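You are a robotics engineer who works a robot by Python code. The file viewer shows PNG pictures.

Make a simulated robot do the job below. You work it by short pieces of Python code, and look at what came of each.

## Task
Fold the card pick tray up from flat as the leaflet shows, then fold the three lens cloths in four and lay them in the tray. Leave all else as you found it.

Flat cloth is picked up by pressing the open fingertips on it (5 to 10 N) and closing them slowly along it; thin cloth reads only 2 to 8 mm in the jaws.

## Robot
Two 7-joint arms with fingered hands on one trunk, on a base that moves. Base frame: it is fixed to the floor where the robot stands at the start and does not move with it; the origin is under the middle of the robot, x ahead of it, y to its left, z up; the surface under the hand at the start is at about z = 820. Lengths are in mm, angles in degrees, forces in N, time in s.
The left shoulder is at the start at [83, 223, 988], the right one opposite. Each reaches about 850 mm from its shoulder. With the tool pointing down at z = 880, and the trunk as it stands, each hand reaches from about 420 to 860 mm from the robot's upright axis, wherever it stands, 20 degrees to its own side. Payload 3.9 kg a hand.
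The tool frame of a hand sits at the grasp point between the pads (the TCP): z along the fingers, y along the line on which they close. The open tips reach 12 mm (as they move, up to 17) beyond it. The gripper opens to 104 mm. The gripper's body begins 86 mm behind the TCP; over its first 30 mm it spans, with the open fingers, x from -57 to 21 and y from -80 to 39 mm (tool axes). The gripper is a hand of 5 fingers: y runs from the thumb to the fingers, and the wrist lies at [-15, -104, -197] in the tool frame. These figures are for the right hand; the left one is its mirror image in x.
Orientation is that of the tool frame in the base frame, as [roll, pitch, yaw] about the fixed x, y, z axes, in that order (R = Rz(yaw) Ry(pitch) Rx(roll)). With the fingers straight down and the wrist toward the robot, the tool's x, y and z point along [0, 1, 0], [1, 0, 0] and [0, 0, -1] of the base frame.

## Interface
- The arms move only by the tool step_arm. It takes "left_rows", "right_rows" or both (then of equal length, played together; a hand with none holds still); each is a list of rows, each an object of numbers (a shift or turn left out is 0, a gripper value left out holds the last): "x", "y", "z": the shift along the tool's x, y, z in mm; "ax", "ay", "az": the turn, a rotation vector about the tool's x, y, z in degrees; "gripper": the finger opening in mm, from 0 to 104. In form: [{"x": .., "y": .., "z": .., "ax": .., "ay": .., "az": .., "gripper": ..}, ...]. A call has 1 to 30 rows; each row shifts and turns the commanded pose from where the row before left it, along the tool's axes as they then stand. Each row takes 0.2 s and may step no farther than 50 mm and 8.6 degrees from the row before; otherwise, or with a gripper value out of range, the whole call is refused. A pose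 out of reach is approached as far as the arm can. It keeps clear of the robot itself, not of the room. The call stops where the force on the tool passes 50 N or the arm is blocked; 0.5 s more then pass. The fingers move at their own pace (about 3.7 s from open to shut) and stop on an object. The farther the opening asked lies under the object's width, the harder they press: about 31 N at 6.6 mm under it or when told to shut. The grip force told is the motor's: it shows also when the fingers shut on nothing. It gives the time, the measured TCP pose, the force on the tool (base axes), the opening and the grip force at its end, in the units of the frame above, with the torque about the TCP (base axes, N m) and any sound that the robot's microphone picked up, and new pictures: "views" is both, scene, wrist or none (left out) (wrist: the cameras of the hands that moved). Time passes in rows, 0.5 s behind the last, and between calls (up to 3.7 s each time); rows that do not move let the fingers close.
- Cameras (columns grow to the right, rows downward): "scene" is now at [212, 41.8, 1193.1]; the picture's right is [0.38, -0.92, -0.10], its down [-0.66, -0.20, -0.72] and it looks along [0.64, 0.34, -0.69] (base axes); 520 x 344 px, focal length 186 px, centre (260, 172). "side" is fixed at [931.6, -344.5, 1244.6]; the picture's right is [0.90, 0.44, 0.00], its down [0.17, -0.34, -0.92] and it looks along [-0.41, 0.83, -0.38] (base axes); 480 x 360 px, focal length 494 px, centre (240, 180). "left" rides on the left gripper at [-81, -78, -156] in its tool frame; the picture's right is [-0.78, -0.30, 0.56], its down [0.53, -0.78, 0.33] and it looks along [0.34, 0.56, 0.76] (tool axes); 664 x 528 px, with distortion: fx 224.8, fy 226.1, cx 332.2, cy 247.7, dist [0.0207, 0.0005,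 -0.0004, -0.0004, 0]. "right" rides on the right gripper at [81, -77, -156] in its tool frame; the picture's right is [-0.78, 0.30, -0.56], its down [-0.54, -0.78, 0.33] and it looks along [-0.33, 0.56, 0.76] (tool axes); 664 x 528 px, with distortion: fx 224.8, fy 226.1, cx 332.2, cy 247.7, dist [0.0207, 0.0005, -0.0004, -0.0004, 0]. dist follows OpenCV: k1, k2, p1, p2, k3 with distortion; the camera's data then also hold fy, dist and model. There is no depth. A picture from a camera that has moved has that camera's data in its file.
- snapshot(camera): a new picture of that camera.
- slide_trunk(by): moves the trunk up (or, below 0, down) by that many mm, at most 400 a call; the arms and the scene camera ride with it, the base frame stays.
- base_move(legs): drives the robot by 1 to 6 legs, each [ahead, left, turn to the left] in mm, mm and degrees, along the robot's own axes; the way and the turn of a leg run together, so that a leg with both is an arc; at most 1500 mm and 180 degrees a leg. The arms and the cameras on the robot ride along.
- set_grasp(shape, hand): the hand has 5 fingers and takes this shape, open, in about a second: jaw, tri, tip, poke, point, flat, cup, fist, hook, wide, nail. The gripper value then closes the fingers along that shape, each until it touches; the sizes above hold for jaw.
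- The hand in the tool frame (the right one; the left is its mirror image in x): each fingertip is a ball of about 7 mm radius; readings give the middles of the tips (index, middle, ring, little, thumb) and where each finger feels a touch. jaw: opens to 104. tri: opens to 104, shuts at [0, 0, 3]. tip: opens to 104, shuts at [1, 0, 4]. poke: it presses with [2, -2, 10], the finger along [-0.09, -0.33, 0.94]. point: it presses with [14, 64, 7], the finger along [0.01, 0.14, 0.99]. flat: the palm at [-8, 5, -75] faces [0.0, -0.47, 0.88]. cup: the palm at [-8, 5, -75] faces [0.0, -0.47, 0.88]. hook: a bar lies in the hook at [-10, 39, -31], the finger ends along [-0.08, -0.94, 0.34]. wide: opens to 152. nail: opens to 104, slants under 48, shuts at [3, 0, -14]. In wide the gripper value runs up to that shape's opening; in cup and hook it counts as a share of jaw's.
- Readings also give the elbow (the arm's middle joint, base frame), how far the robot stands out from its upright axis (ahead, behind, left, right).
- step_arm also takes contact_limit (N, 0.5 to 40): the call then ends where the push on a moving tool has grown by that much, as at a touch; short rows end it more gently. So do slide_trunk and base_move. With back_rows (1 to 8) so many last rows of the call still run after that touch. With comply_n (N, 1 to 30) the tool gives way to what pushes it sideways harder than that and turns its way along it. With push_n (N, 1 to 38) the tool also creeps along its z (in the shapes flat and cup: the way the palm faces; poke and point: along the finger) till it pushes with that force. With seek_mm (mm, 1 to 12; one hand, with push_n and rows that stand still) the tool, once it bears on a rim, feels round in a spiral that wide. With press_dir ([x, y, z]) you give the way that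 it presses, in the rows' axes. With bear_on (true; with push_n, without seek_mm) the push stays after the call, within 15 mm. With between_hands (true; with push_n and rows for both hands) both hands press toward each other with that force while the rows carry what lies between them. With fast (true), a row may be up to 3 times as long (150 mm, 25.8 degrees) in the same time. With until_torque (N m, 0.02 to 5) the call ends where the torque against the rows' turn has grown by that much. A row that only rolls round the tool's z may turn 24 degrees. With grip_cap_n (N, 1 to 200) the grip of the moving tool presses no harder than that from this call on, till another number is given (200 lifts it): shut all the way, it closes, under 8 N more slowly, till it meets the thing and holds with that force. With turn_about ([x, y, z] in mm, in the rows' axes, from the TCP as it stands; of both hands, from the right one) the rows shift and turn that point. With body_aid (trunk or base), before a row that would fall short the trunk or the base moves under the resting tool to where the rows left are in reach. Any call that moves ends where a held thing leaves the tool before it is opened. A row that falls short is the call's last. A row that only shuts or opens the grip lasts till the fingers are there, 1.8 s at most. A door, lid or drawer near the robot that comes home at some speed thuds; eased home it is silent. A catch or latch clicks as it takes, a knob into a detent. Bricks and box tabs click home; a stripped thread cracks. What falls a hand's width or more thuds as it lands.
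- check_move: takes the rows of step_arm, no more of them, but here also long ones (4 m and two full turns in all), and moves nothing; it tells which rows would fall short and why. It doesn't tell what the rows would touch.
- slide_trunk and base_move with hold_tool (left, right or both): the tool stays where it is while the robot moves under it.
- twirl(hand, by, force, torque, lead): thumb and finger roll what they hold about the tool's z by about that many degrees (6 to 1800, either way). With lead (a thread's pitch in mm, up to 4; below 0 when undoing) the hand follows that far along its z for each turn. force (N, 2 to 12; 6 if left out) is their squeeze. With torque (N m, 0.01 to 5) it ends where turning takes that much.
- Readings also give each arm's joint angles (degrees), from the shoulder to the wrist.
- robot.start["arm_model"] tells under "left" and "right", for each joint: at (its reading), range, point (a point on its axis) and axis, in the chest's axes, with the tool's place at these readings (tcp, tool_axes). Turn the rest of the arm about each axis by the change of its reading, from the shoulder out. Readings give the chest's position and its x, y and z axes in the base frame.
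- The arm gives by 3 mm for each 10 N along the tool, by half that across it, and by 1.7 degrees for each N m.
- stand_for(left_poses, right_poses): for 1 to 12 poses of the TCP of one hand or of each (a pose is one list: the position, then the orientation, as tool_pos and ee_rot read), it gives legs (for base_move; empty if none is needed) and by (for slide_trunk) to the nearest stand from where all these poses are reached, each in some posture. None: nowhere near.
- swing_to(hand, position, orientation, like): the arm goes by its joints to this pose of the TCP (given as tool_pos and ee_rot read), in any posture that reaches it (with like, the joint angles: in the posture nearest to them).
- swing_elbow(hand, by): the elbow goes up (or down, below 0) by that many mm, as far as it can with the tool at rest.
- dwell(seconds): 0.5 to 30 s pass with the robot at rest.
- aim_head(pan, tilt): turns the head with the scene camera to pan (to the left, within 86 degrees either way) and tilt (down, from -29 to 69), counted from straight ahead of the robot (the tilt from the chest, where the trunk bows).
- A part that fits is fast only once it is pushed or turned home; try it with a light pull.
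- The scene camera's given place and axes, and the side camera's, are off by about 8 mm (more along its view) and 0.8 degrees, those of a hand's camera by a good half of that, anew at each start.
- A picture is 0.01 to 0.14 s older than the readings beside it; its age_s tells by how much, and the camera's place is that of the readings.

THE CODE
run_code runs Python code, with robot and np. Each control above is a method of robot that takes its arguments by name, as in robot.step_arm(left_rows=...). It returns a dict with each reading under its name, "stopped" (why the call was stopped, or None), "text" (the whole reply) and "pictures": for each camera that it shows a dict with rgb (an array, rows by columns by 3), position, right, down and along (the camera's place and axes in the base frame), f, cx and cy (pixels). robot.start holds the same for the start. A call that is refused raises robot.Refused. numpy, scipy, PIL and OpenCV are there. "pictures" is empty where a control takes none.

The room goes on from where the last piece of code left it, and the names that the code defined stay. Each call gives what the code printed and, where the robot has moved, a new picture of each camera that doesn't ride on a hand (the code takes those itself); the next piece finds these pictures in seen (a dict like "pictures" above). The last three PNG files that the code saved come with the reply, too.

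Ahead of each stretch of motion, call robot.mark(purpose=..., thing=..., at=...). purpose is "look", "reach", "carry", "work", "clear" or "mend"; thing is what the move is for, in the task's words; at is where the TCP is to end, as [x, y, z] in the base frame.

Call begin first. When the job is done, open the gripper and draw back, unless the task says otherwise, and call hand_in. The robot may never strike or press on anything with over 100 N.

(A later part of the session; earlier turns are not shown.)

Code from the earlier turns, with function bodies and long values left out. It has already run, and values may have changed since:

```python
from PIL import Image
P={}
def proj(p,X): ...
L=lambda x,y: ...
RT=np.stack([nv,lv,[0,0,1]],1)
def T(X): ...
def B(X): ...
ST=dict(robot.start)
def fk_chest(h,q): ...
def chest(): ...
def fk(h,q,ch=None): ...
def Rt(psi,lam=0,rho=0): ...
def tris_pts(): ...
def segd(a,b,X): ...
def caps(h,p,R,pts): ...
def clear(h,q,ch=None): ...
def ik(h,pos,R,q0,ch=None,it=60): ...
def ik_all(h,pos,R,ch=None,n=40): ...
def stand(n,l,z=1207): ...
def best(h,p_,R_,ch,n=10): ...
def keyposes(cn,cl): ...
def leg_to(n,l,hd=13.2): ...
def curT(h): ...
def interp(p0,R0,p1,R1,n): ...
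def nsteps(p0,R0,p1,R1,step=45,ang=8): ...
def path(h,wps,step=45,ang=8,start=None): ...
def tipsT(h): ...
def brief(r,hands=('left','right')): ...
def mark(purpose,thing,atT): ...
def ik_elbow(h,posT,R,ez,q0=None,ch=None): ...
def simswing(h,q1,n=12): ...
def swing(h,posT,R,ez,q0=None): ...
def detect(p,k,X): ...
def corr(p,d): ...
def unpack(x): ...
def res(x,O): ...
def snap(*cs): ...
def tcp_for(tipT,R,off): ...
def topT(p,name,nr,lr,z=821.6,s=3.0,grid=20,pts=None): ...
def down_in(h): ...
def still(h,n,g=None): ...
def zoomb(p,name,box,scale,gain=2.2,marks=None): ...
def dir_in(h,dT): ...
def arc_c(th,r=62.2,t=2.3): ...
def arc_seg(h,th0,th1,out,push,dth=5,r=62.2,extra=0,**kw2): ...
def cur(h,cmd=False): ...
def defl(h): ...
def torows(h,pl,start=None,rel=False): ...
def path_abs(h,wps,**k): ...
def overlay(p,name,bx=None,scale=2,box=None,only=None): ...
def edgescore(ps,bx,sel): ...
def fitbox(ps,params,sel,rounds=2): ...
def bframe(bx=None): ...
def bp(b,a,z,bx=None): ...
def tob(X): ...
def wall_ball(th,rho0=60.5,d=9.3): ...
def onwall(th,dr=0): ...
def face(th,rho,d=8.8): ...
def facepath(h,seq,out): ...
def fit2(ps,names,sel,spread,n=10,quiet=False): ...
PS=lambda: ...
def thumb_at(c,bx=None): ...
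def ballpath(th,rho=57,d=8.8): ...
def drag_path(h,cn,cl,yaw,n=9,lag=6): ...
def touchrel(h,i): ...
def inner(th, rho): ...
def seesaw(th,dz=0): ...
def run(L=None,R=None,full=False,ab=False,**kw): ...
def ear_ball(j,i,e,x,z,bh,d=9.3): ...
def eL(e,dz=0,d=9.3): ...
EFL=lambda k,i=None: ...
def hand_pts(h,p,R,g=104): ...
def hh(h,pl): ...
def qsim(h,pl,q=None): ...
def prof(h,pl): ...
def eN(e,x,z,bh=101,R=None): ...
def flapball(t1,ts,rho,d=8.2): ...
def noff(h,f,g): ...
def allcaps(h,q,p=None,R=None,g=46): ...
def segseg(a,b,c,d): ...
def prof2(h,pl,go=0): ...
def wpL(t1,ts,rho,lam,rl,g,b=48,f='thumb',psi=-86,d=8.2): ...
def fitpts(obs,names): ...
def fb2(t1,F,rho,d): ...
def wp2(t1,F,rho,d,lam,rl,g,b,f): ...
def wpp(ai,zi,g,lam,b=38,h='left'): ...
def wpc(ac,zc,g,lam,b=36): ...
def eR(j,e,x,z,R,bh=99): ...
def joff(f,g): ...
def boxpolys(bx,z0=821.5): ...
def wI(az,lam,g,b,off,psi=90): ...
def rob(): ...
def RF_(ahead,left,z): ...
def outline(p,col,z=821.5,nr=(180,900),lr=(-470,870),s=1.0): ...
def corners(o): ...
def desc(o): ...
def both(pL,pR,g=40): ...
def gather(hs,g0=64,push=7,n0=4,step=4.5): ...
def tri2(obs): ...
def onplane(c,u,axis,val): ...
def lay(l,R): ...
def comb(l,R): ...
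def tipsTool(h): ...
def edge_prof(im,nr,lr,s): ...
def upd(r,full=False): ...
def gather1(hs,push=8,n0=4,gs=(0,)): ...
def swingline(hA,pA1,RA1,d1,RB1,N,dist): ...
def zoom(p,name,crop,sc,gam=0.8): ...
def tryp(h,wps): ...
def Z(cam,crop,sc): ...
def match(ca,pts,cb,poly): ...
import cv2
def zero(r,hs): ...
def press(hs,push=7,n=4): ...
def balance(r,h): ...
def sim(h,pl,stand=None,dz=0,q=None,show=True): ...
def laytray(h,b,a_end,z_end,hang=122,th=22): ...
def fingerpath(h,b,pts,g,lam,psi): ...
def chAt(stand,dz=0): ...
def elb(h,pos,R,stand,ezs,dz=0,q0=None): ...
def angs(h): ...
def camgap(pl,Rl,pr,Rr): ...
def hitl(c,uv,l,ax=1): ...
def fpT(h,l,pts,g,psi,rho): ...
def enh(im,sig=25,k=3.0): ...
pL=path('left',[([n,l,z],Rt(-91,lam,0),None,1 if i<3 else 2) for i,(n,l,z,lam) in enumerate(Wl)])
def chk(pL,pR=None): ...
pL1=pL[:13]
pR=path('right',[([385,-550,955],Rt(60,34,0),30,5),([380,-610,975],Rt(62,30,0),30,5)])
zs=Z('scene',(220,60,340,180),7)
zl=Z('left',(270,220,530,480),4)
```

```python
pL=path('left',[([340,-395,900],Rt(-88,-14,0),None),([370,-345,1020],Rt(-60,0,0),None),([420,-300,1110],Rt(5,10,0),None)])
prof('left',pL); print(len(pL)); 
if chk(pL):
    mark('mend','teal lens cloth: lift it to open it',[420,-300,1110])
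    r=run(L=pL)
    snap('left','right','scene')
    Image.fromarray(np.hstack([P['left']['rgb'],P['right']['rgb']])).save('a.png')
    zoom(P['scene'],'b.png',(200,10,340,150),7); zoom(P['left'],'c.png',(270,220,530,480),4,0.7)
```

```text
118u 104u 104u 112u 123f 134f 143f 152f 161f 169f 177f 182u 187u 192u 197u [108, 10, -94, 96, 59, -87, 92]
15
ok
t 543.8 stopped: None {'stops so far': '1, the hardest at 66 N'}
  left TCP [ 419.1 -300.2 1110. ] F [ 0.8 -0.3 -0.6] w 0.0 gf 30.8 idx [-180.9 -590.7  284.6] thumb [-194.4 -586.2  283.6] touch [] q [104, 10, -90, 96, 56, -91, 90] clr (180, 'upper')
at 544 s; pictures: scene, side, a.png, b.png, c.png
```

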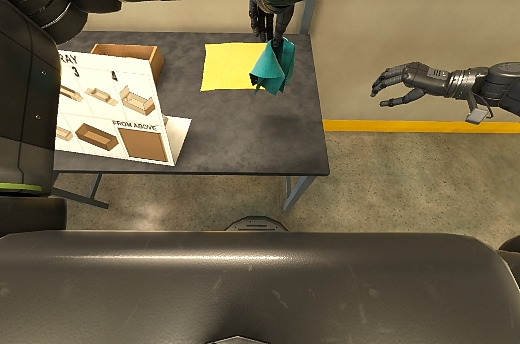

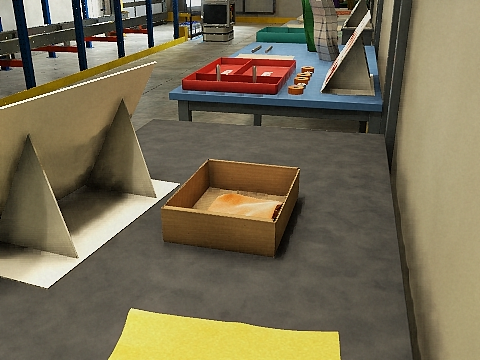

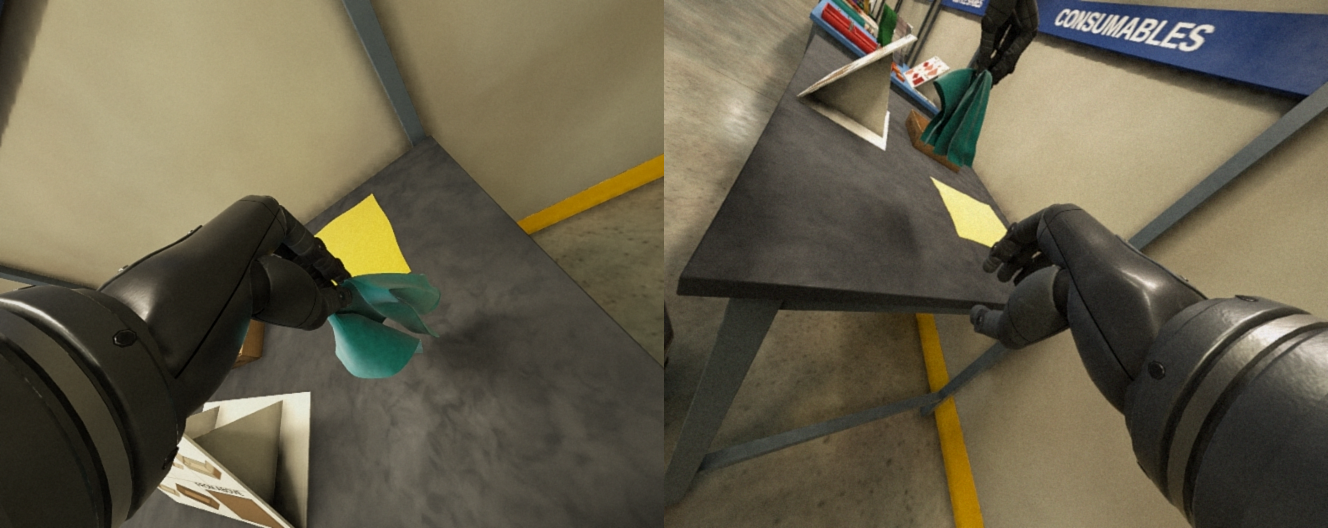

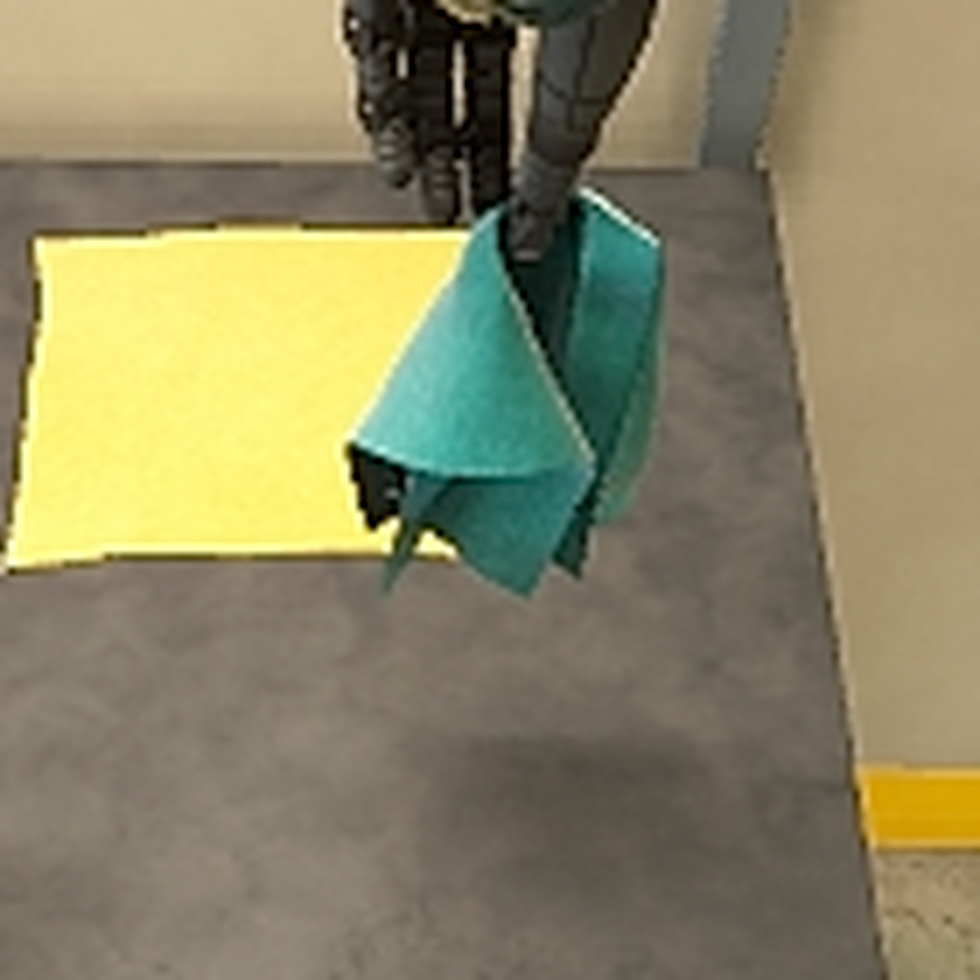

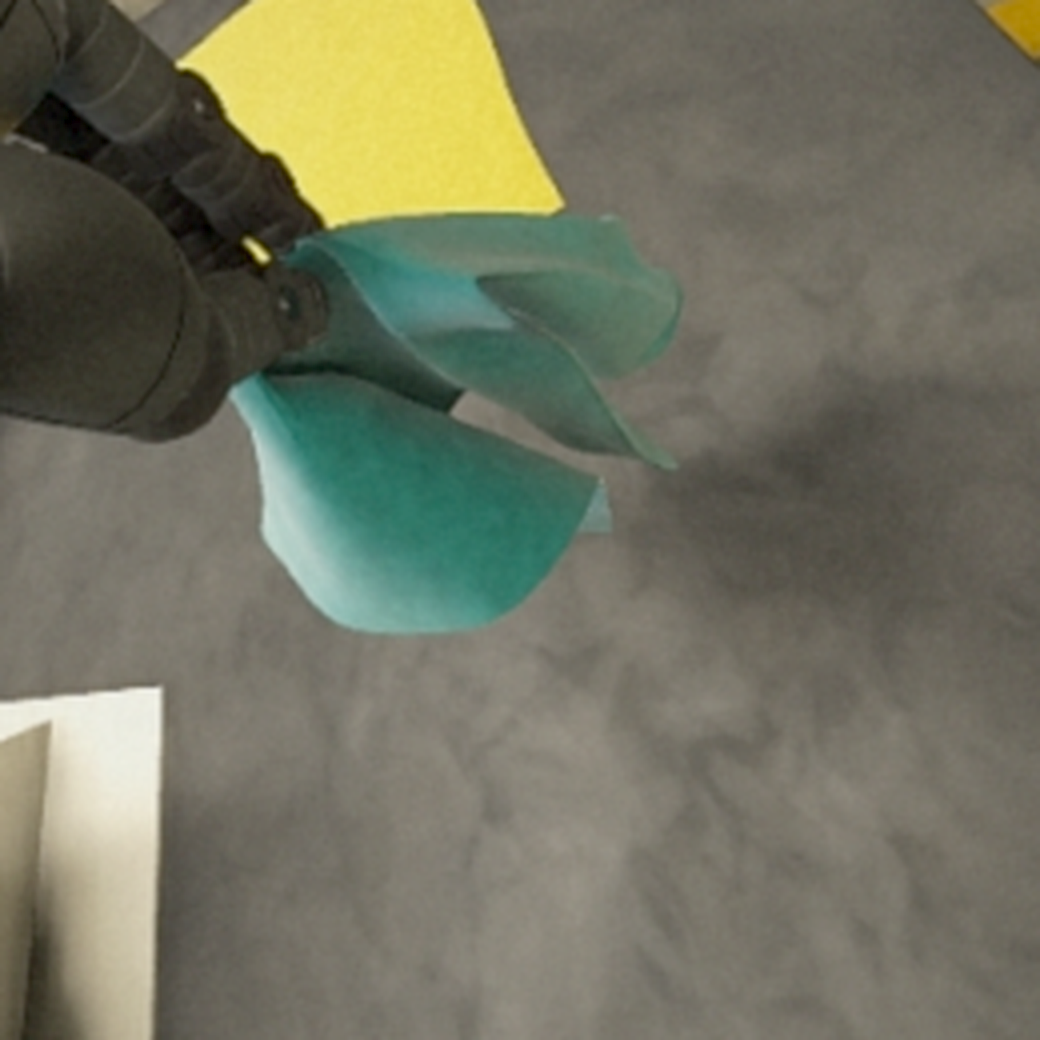

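```python
zoom(P['right'],'a.png',(240,55,350,180),8,0.55); zoom(P['scene'],'b.png',(240,30,305,105),13,0.7)
zs=Z('scene',(200,10,340,150),7); zl=Z('left',(270,220,530,480),4)
for nm,u in[('c1',(528,598)),('c2',(383,595)),('c3',(578,575)),('fold',(592,470))]:
    for v in[(610,530),(603,478),(676,466)]:
        X,e=tri2([zs(*u),zl(*v)]); uv=proj(P['right'],B(X)[None])[0]; print(nm,v,X,e,np.round((uv-[240,55])*8))
```

```text
c1 (610, 530) [ 388.1 -307.7  965. ] [1.4, 1.4] [154. 737.]
c1 (603, 478) [ 404.9 -308.5  949.4] [0.0, 0.0] [188. 841.]
c1 (676, 466) [ 409.  -318.5  938.9] [10.1, 10.1] [190. 911.]
c2 (610, 530) [ 406.1 -270.4  931. ] [29.7, 29.7] [120. 832.]
c2 (603, 478) [ 427.  -269.5  910.3] [29.2, 29.2] [155. 942.]
c2 (676, 466) [ 422.5 -282.4  914.2] [41.2, 41.2] [157. 947.]
c3 (610, 530) [ 378.8 -320.6  991.7] [4.6, 4.6] [192. 624.]
c3 (603, 478) [ 393.3 -321.7  979. ] [6.2, 6.2] [224. 723.]
c3 (676, 466) [ 398.3 -330.7  967.4] [2.8, 2.8] [226. 803.]
fold (610, 530) [ 371.8 -326.2 1041.7] [4.1, 4.1] [303. 371.]
fold (603, 478) [ 383.6 -327.2 1032.4] [3.1, 3.1] [332. 463.]
fold (676, 466) [ 385.8 -334.6 1026.6] [10.4, 10.4] [335. 513.]
at 544 s; pictures: a.png, b.png
```

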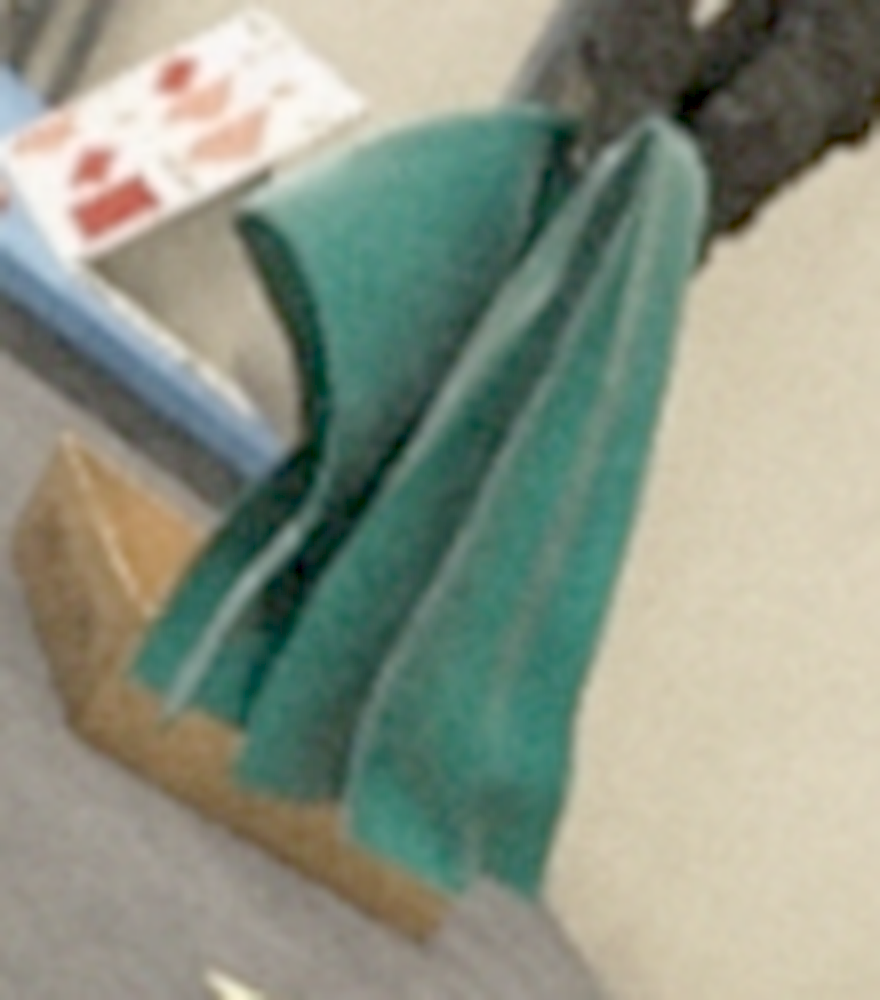

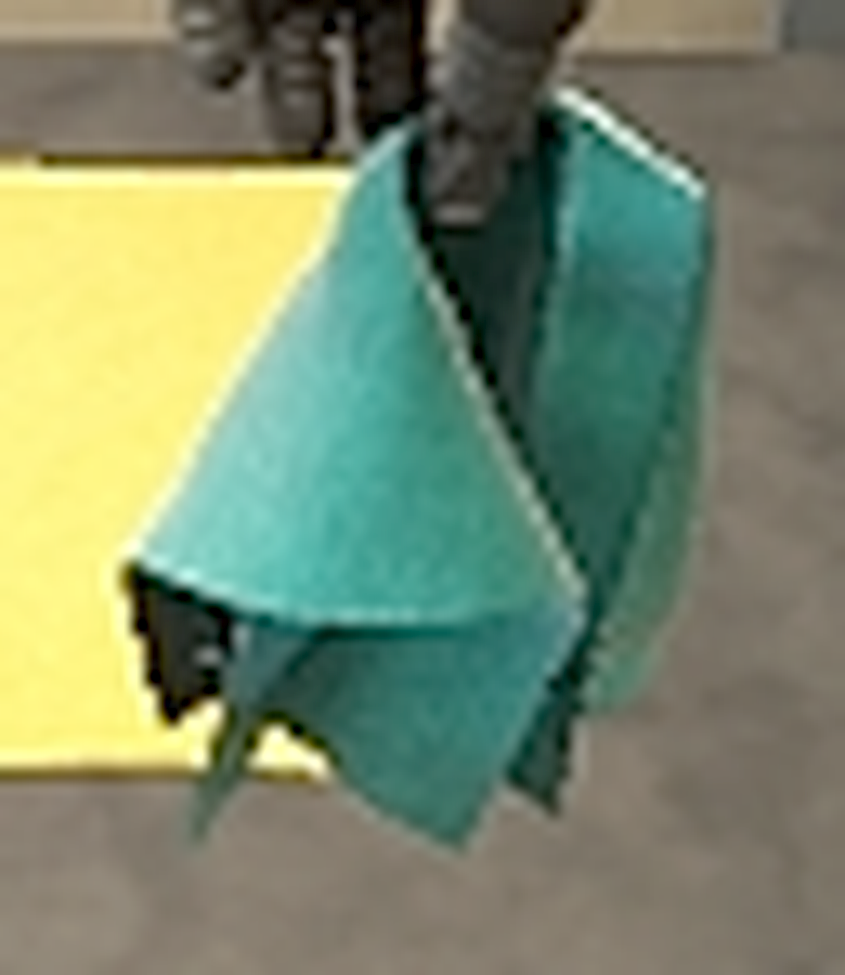

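```python
zs=Z('scene',(240,30,305,105),13); zr=Z('right',(240,55,350,180),8)
for nm,a,b in[('c1',(462,853),(165,722)),('c2',(192,845),(130,680)),('c3',(553,812),(235,782)),('fold',(585,605),(325,465)),('Rfold',(610,715),(345,835))]: print(nm,tri2([zs(*a),zr(*b)]))
print(robot.start['arm_model']['right']['range'])
G=np.array([390,-302,986.])
for ps,rh in((-17,110),(-17,95),(-17,80),(-30,110),(-40,110)):
    R=Rt(ps,0,rh); zt=RT.T@R[:,2]
    print(ps,rh,tryp('right',[(G-zt*130,R,26),(G,R,26)]))
```

```text
c1 (array([ 387. , -306.7,  968.2]), [1.1, 1.1])
c2 (array([ 399. , -244.1,  956.4]), [0.3, 0.3])
c3 (array([ 396.9, -327.9,  970.8]), [1.1, 1.1])
fold (array([ 384.1, -325.3, 1033. ]), [2.3, 2.3])
Rfold (array([ 417.3, -340.9,  978. ]), [0.4, 0.4])
[[-66.0, 170.0], [-23.0, 147.0], [-147.0, 147.0], [2.0, 144.0], [-164.0, 164.0], [-115.0, 115.0], [-172.0, 172.0]]
-17 110 ('every row is in reach', [56, 42, -102, 100, 98, 56, 63], [132.0, -687.0, 1054.0], 337)
-17 95 ('every row is in reach', [62, 48, -103, 109, 113, 44, 44], [128.0, -711.0, 1087.0], 338)
-17 80 ('every row is in reach', [72, 50, -107, 116, 139, 39, 19], [134.0, -722.0, 1125.0], 336)
-30 110 ('every row is in reach', [52, 39, -100, 104, 109, 67, 47], [132.0, -670.0, 1034.0], 332)
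-40 110 ('every row is in reach', [49, 34, -98, 104, 114, 76, 37], [133.0, -650.0, 1015.0], 319)
at 548 s; pictures: scene, side
```

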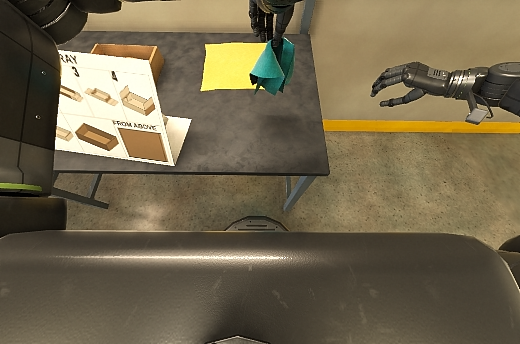

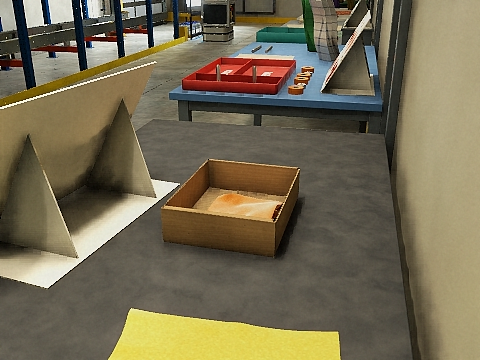

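```python
Rg=Rt(-22,0,108); g=24; oi=np.array([6,g/2+7,3.5])
def byidx(X,R=None,o=None): R=Rg if R is None else R; return np.array(X,float)-RT.T@R@(oi if o is None else o)
pR=path('right',[(byidx([365,-470,965]),Rt(-10,5,95),g),(byidx([368,-362,982]),Rg,g,4)])
prof('right',pR); both([(cur('left')[0],cur('left')[1],0)],pR,24); print(len(pR))
if chk(None,pR):
    mark('mend','teal lens cloth: take a corner',T(pR[-1][0]))
    r=run(R=pR)
    snap('left','right','scene')
    Image.fromarray(np.hstack([P['left']['rgb'],P['right']['rgb']])).save('a.png')
    zoom(P['scene'],'b.png',(235,30,325,120),11,0.7); zoom(P['right'],'c.png',(200,130,440,370),4,0.6); print(tipsT('right'))
```

```text
586p 582p 577p 572p 566p 560p 554p 547p 539p 531p 522p 513p 503p 475p 446p 417p 387p [53, 51, -105, 108, 97, 61, 59]
hands (138, 'thb-idx')
17
ok
t 551.8 stopped: None {'stops so far': '1, the hardest at 66 N'}
  right TCP [ 348.9 -355.8  974.5] F [-0.5 -0.3  0.2] w 23.4 gf 0.1 idx [-234.6 -648.5  159.8] thumb [-271.4 -634.2  154.3] touch [] q [54, 52, -106, 109, 97, 62, 59] clr (387, 'palm')
[[ 367.3 -361.5  981.3]
 [ 369.6 -355.5  964.9]
 [ 370.9 -355.2  947.6]
 [ 369.3 -362.5  930. ]
 [ 331.1 -345.7  975.8]]
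at 552 s; pictures: scene, side, a.png, b.png, c.png
```

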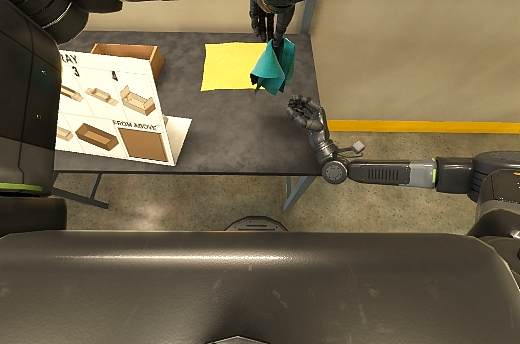

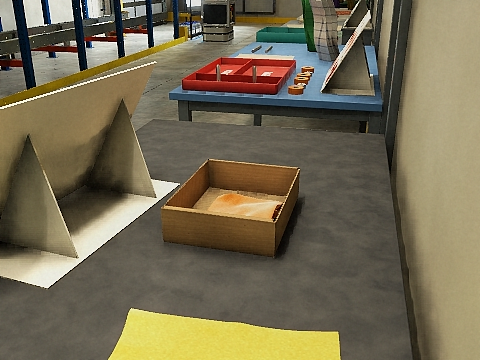

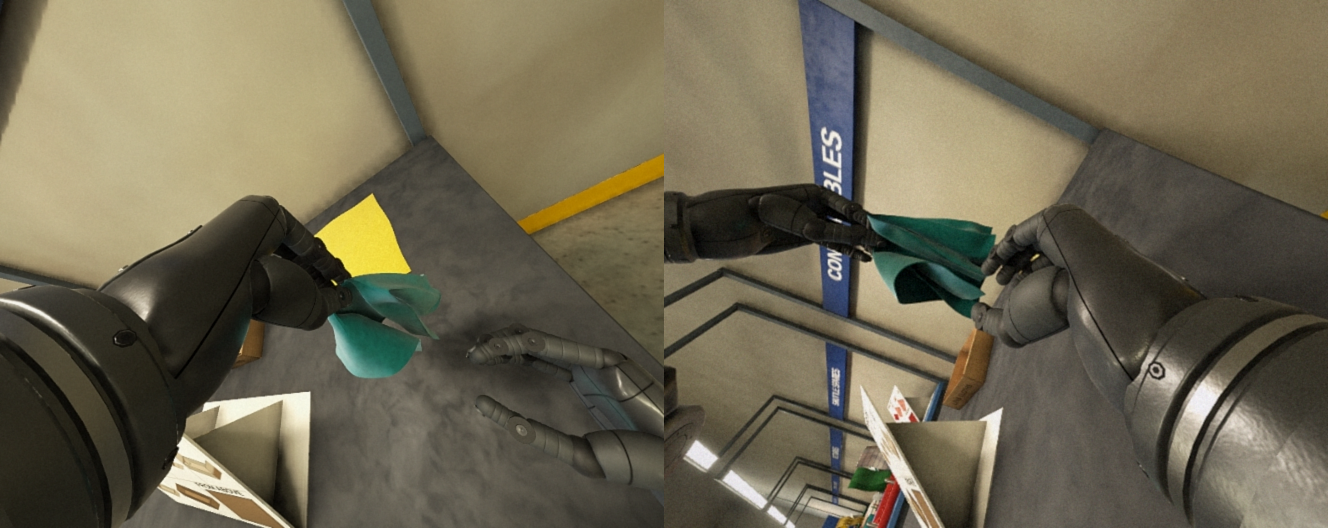

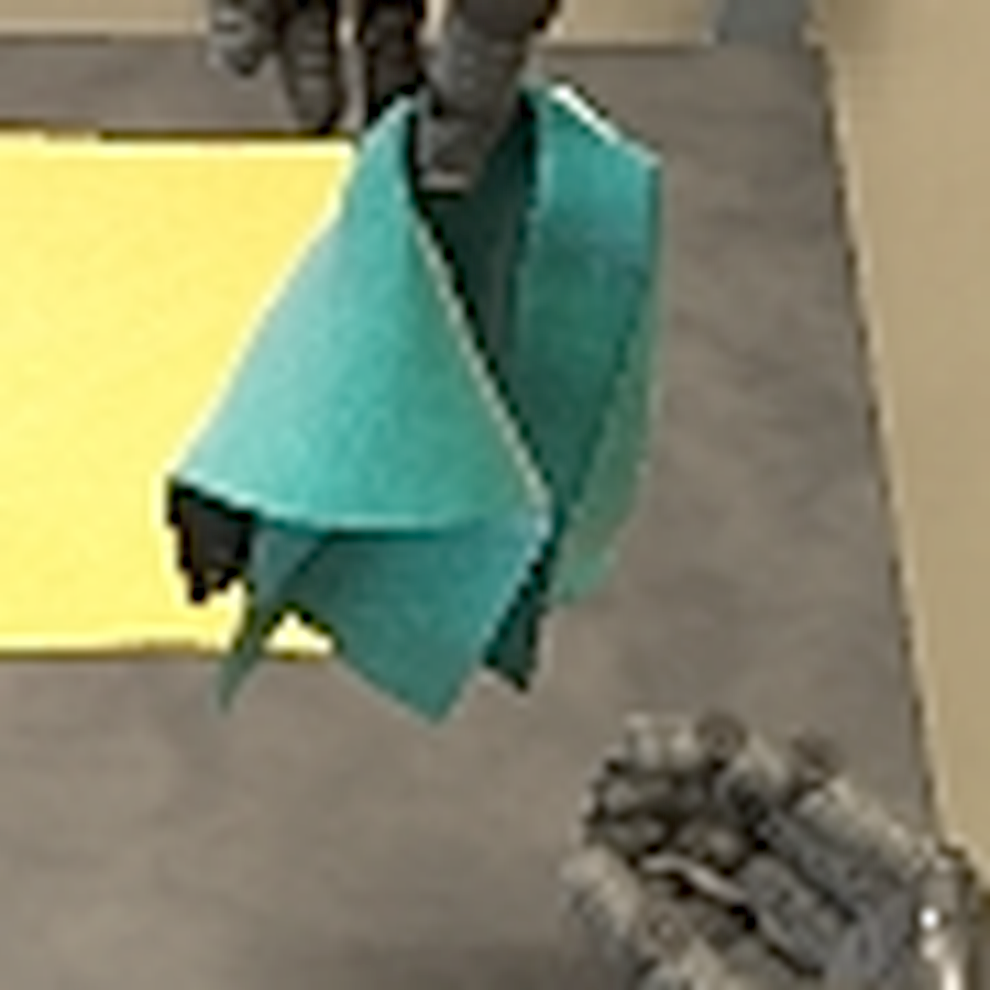

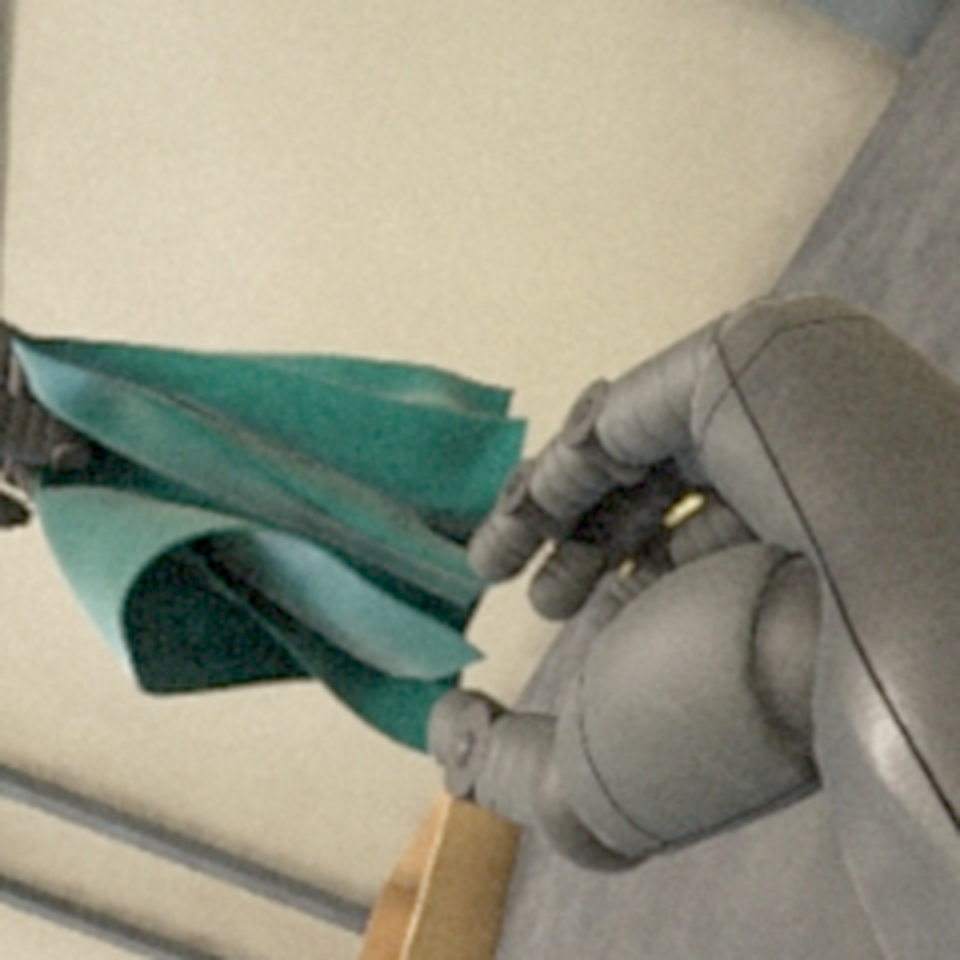

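```python
zr=Z('right',(200,130,440,370),4); zs=Z('scene',(235,30,325,120),11)
print('c1',tri2([zr(483,658),('left',(421.5,351))]),tri2([zr(483,658),zs(437,725)]))
print('c3',tri2([zr(487,600),('left',(438.5,336.5))]),tri2([zr(487,600),zs(525,690)]))
print('edge',tri2([zr(400,597),zs(485,635)]),tri2([zr(290,535),zs(545,535)]))
im=Image.fromarray(P['left']['rgb']).crop((380,280,540,440)).resize((960,960),Image.LANCZOS); im=np.array(im)
for t in tipsT('right'):
    u=(proj(P['left'],B(t)[None])[0]+.5-[380,280])*6; cv2.circle(im,tuple(int(v) for v in u),5,(255,0,0),2)
Image.fromarray(im).save('a.png')
im=np.array(Image.open('c.png'))
for X in[(387,-307,968),(388,-313,986),(390,-302,986),(393,-295,986),(384,-325,1033),(397,-328,971),(396,-300,990),(385,-326,990)]:
    u=(proj(P['right'],B(X)[None])[0]+.5-[200,130])*4; cv2.circle(im,tuple(int(v) for v in u),4,(255,0,0),2); cv2.putText(im,str(X),(int(u[0])+5,int(u[1])),0,0.4,(255,255,0),1)
Image.fromarray(im).save('c.png')
```

```text
c1 (array([ 386.8, -309.1,  969.2]), [1.0, 1.0]) (array([ 387.6, -304.4,  967.4]), [2.1, 2.1])
c3 (array([ 390.9, -330.8,  975.9]), [4.9, 4.9]) (array([ 389. , -326.2,  975.7]), [0.3, 0.3])
edge (array([ 388.2, -313.9,  996.3]), [1.1, 1.1]) (array([ 384. , -324.1, 1029.5]), [0.0, 0.0])
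at 552 s; pictures: a.png, c.png
```

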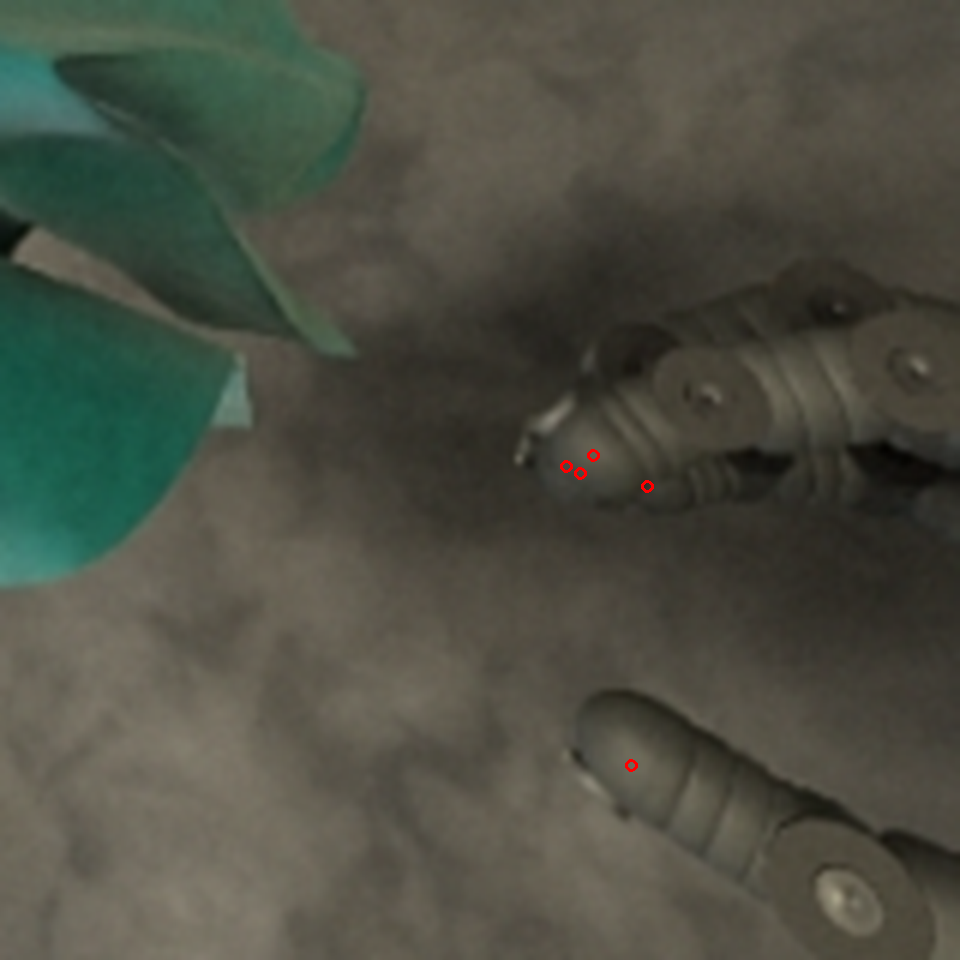

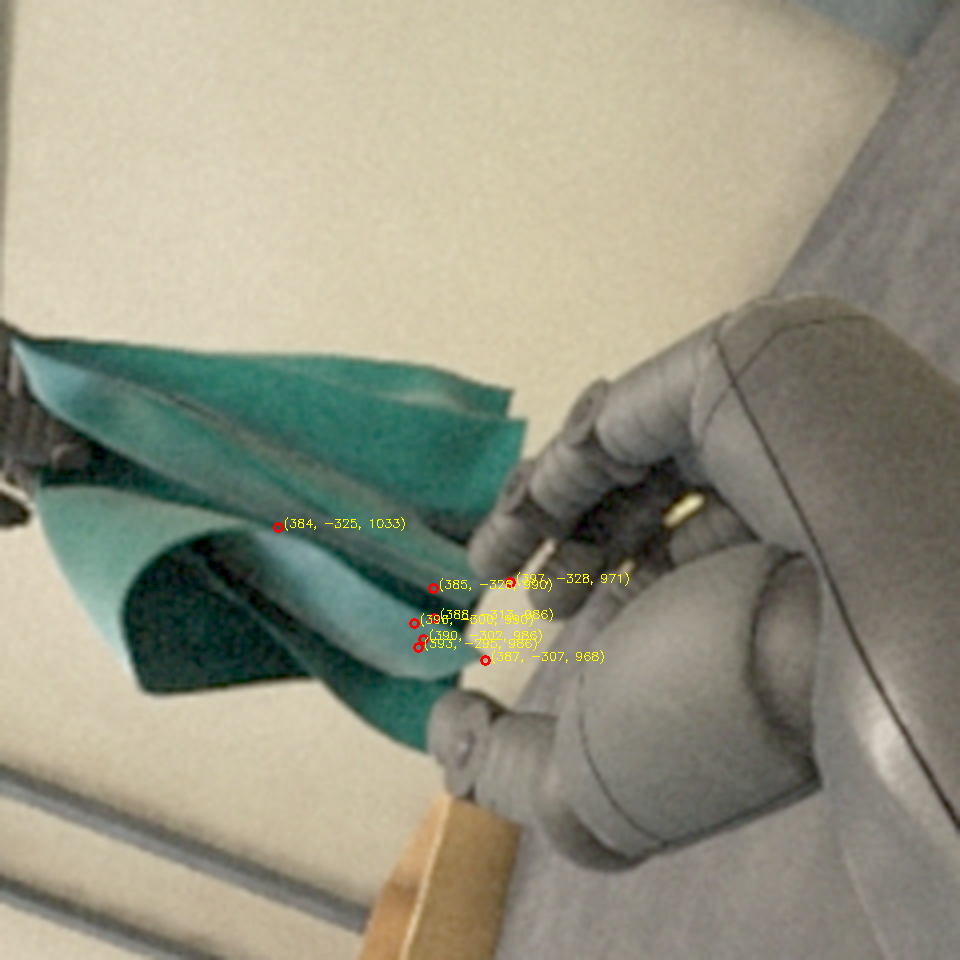

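```python
pR=[(B(byidx(X)),Rg,None) for X in[(374,-340,985),(381,-326,987),(390,-324,988),(398,-320,988),(402,-312,989),(403,-303,990)]]
mark('mend','teal lens cloth: take a corner',T(pR[-1][0]))
r=run(R=pR)
snap('left','right','scene')
zoom(P['left'],'a.png',(350,260,510,420),6,0.7)
zoom(P['scene'],'b.png',(235,30,325,120),11,0.7); zoom(P['right'],'c.png',(200,170,420,390),4.5,0.6); print(tipsT('right'))
```

```text
t 553.5 stopped: None {'stops so far': '1, the hardest at 66 N'}
  right TCP [ 385.1 -297.7  983.6] F [-0.1 -0.5  0.1] w 23.4 gf 0.0 idx [-200.9 -588.9  168.9] thumb [-237.7 -574.8  163.5] touch [] q [55, 42, -102, 103, 104, 59, 54] clr (331, 'palm')
[[ 403.5 -303.4  990.4]
 [ 405.8 -297.3  974. ]
 [ 407.  -296.8  956.7]
 [ 405.5 -304.1  939. ]
 [ 367.3 -287.8  985. ]]
at 554 s; pictures: scene, side, a.png, b.png, c.png
```

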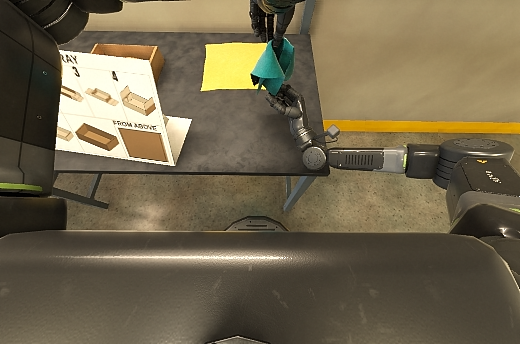

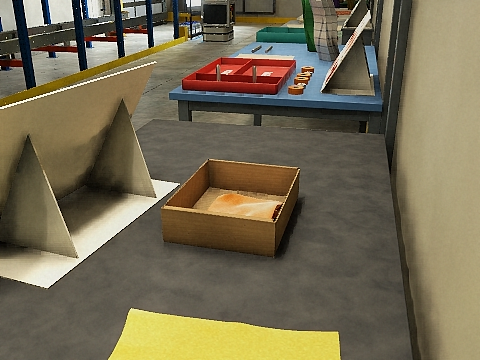

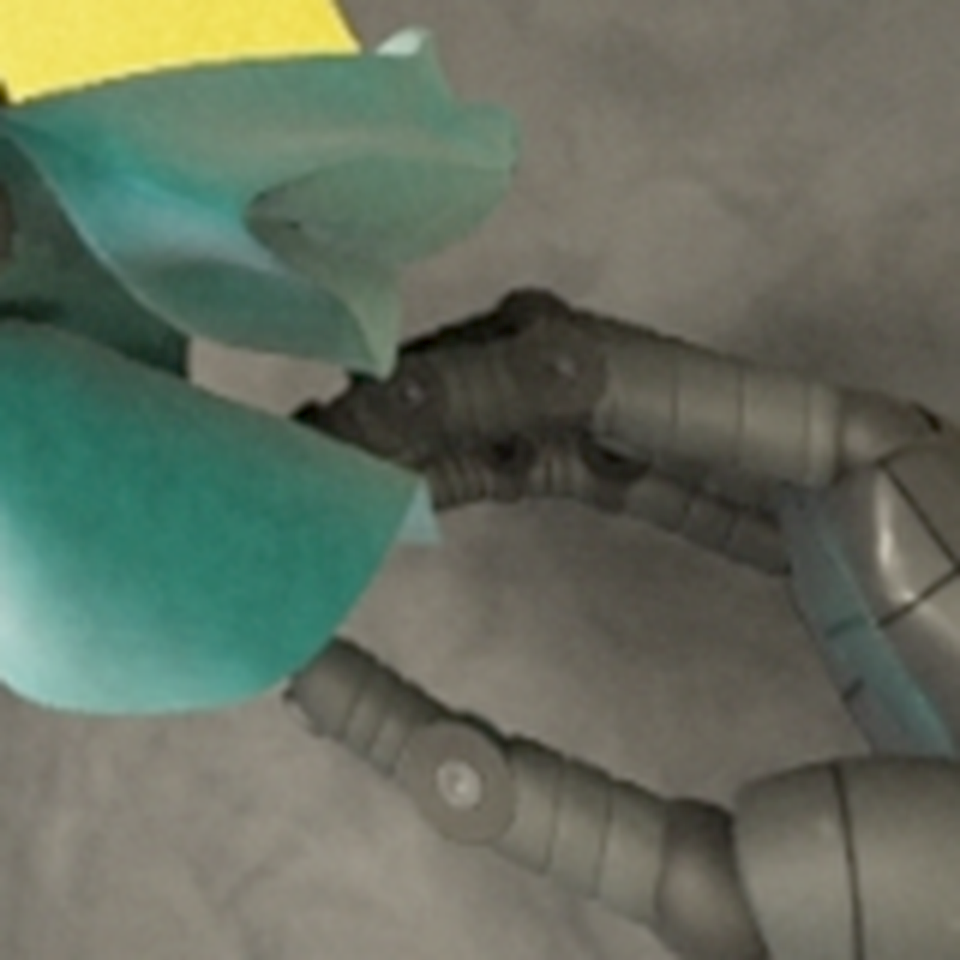

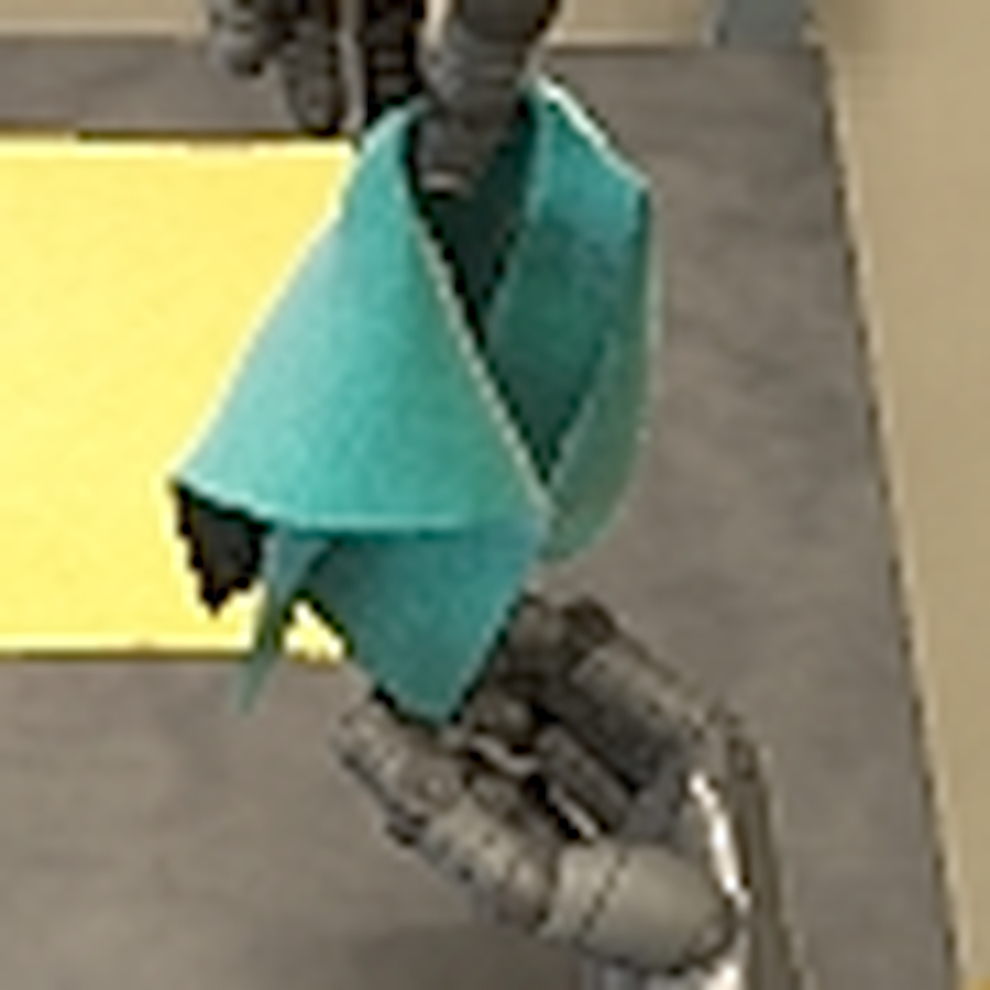

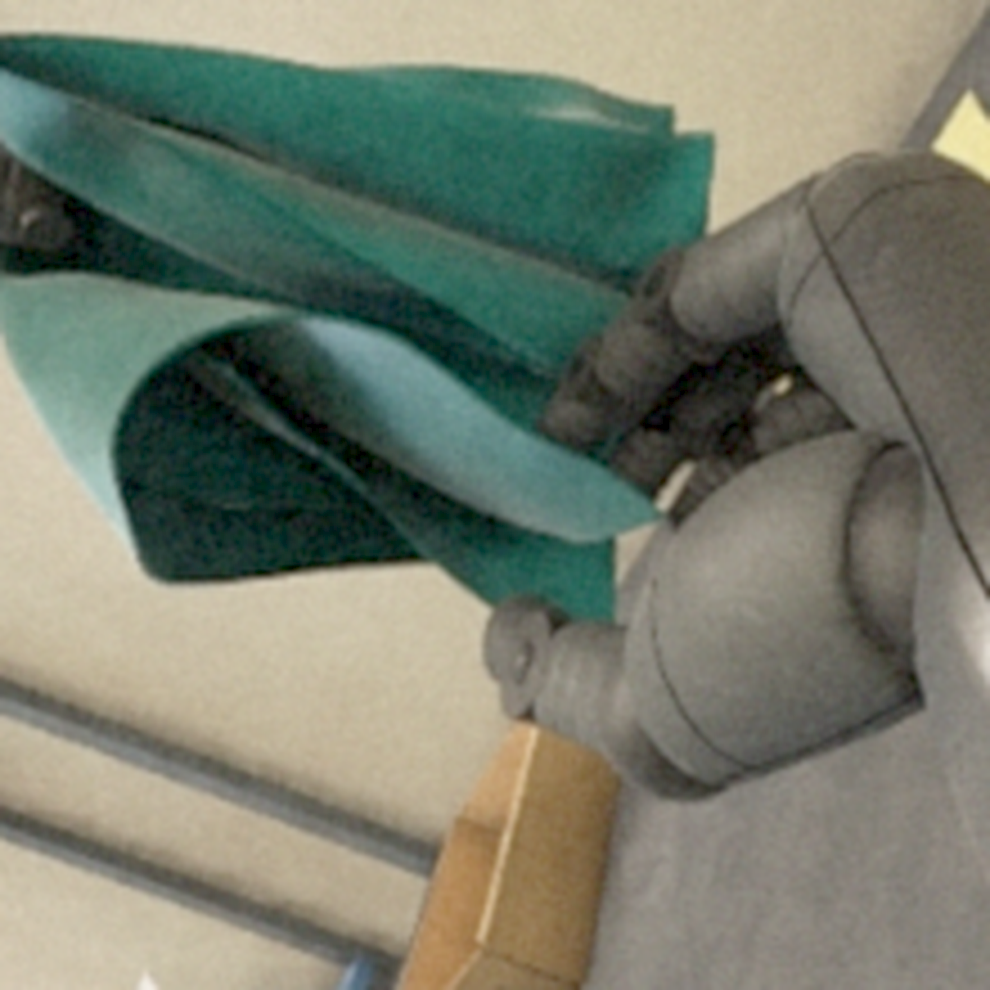

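```python
pR=[(B([388,-302,988]),Rg,10),(B([388,-302,988]),Rg,0),(B([388,-302,988]),Rg,0),(B([388,-302,988]),Rg,0),(B([388,-302,988]),Rg,0)]
r=run(R=pR)
snap('left','right','scene')
zoom(P['scene'],'b.png',(235,30,325,120),9,0.7); zoom(P['right'],'c.png',(200,170,420,390),4,0.6); print(ST['right_fingertips'])
pR=path('right',[([385,-370,1005],Rt(-15,2,90),None),([375,-430,1100],Rt(0,6,45),None),([360,-430,1225],Rt(10,12,-10),None)])
pL=path('left',[([421,-290,1125],Rt(5,10,0),40,2),([410,-235,1130],Rt(8,8,-15),36,2),([375,-215,1090],Rt(12,4,-45),30)])
print(len(pL),len(pR)); prof('left',pL); prof('right',pR); both(pL,pR,30); chk(pL,pR)
```

```text
t 559.7 stopped: stopped in row 4 (right hand): the force on the tool passed its limit at 83 N (the readings are from after the stop); the commanded pose is now the measured one {'stops so far': '2, the hardest at 83 N', 'stopped in row 4 (right hand)': 'the force on the tool passed its limit at 83 N (the readings are from after the stop); the commanded pose is now the measured one'}
  right TCP [ 387.9 -301.3  987.9] F [ 0.1 -0.4  0.7] w 0.0 gf 30.8 idx [-216.1 -586.6  174.5] thumb [-218.7 -584.   164.9] touch [] q [56, 42, -102, 104, 105, 58, 54] clr (334, 'palm')
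[[7.4, 0.1, 3.4], [-11.3, 0.7, 4.5], [-27.8, -1.2, 0.1], [-42.8, 0.4, -13.9], [-2.2, -3.2, 2.0]]
8 16
183u 186u 186u 184p 164p 145p 127p 110p [82, 48, -79, 127, 41, -60, 115]
356p 377p 399p 406p 413p 420p 428p 432p!17 443p 441p 439p 437p 436p 435c 426c 417c [168, 30, -146, 120, 93, -44, 64]
hands (114, 'thb-idx')
right hand would fall short: row 8, 9, 10, 11, 12, 13, 14, 15, 16 (row 8: joint 3, 5 at its end (1 is at the shoulder); short by 7.0 mm and 3.0 degrees; another posture of the arm reaches the last pose; with body_aid the robot looks for a place from which the rows are in reach)
left fingertips at the last pose, as now bent (base frame): [[420.0, -129.0, 1092.0], [416.0, -117.0, 1079.0], [407.0, -105.0, 1070.0], [400.0, -87.0, 1068.0], [406.0, -130.0, 1087.0]]
right fingertips at the last pose, as now bent (base frame): [[447.0, -330.0, 1220.0], [454.0, -346.0, 1222.0], [457.0, -362.0, 1229.0], [461.0, -374.0, 1245.0], [446.0, -340.0, 1222.0]]
at 562 s; hardest force stop 83 N; pictures: scene, side, b.png, c.png
```

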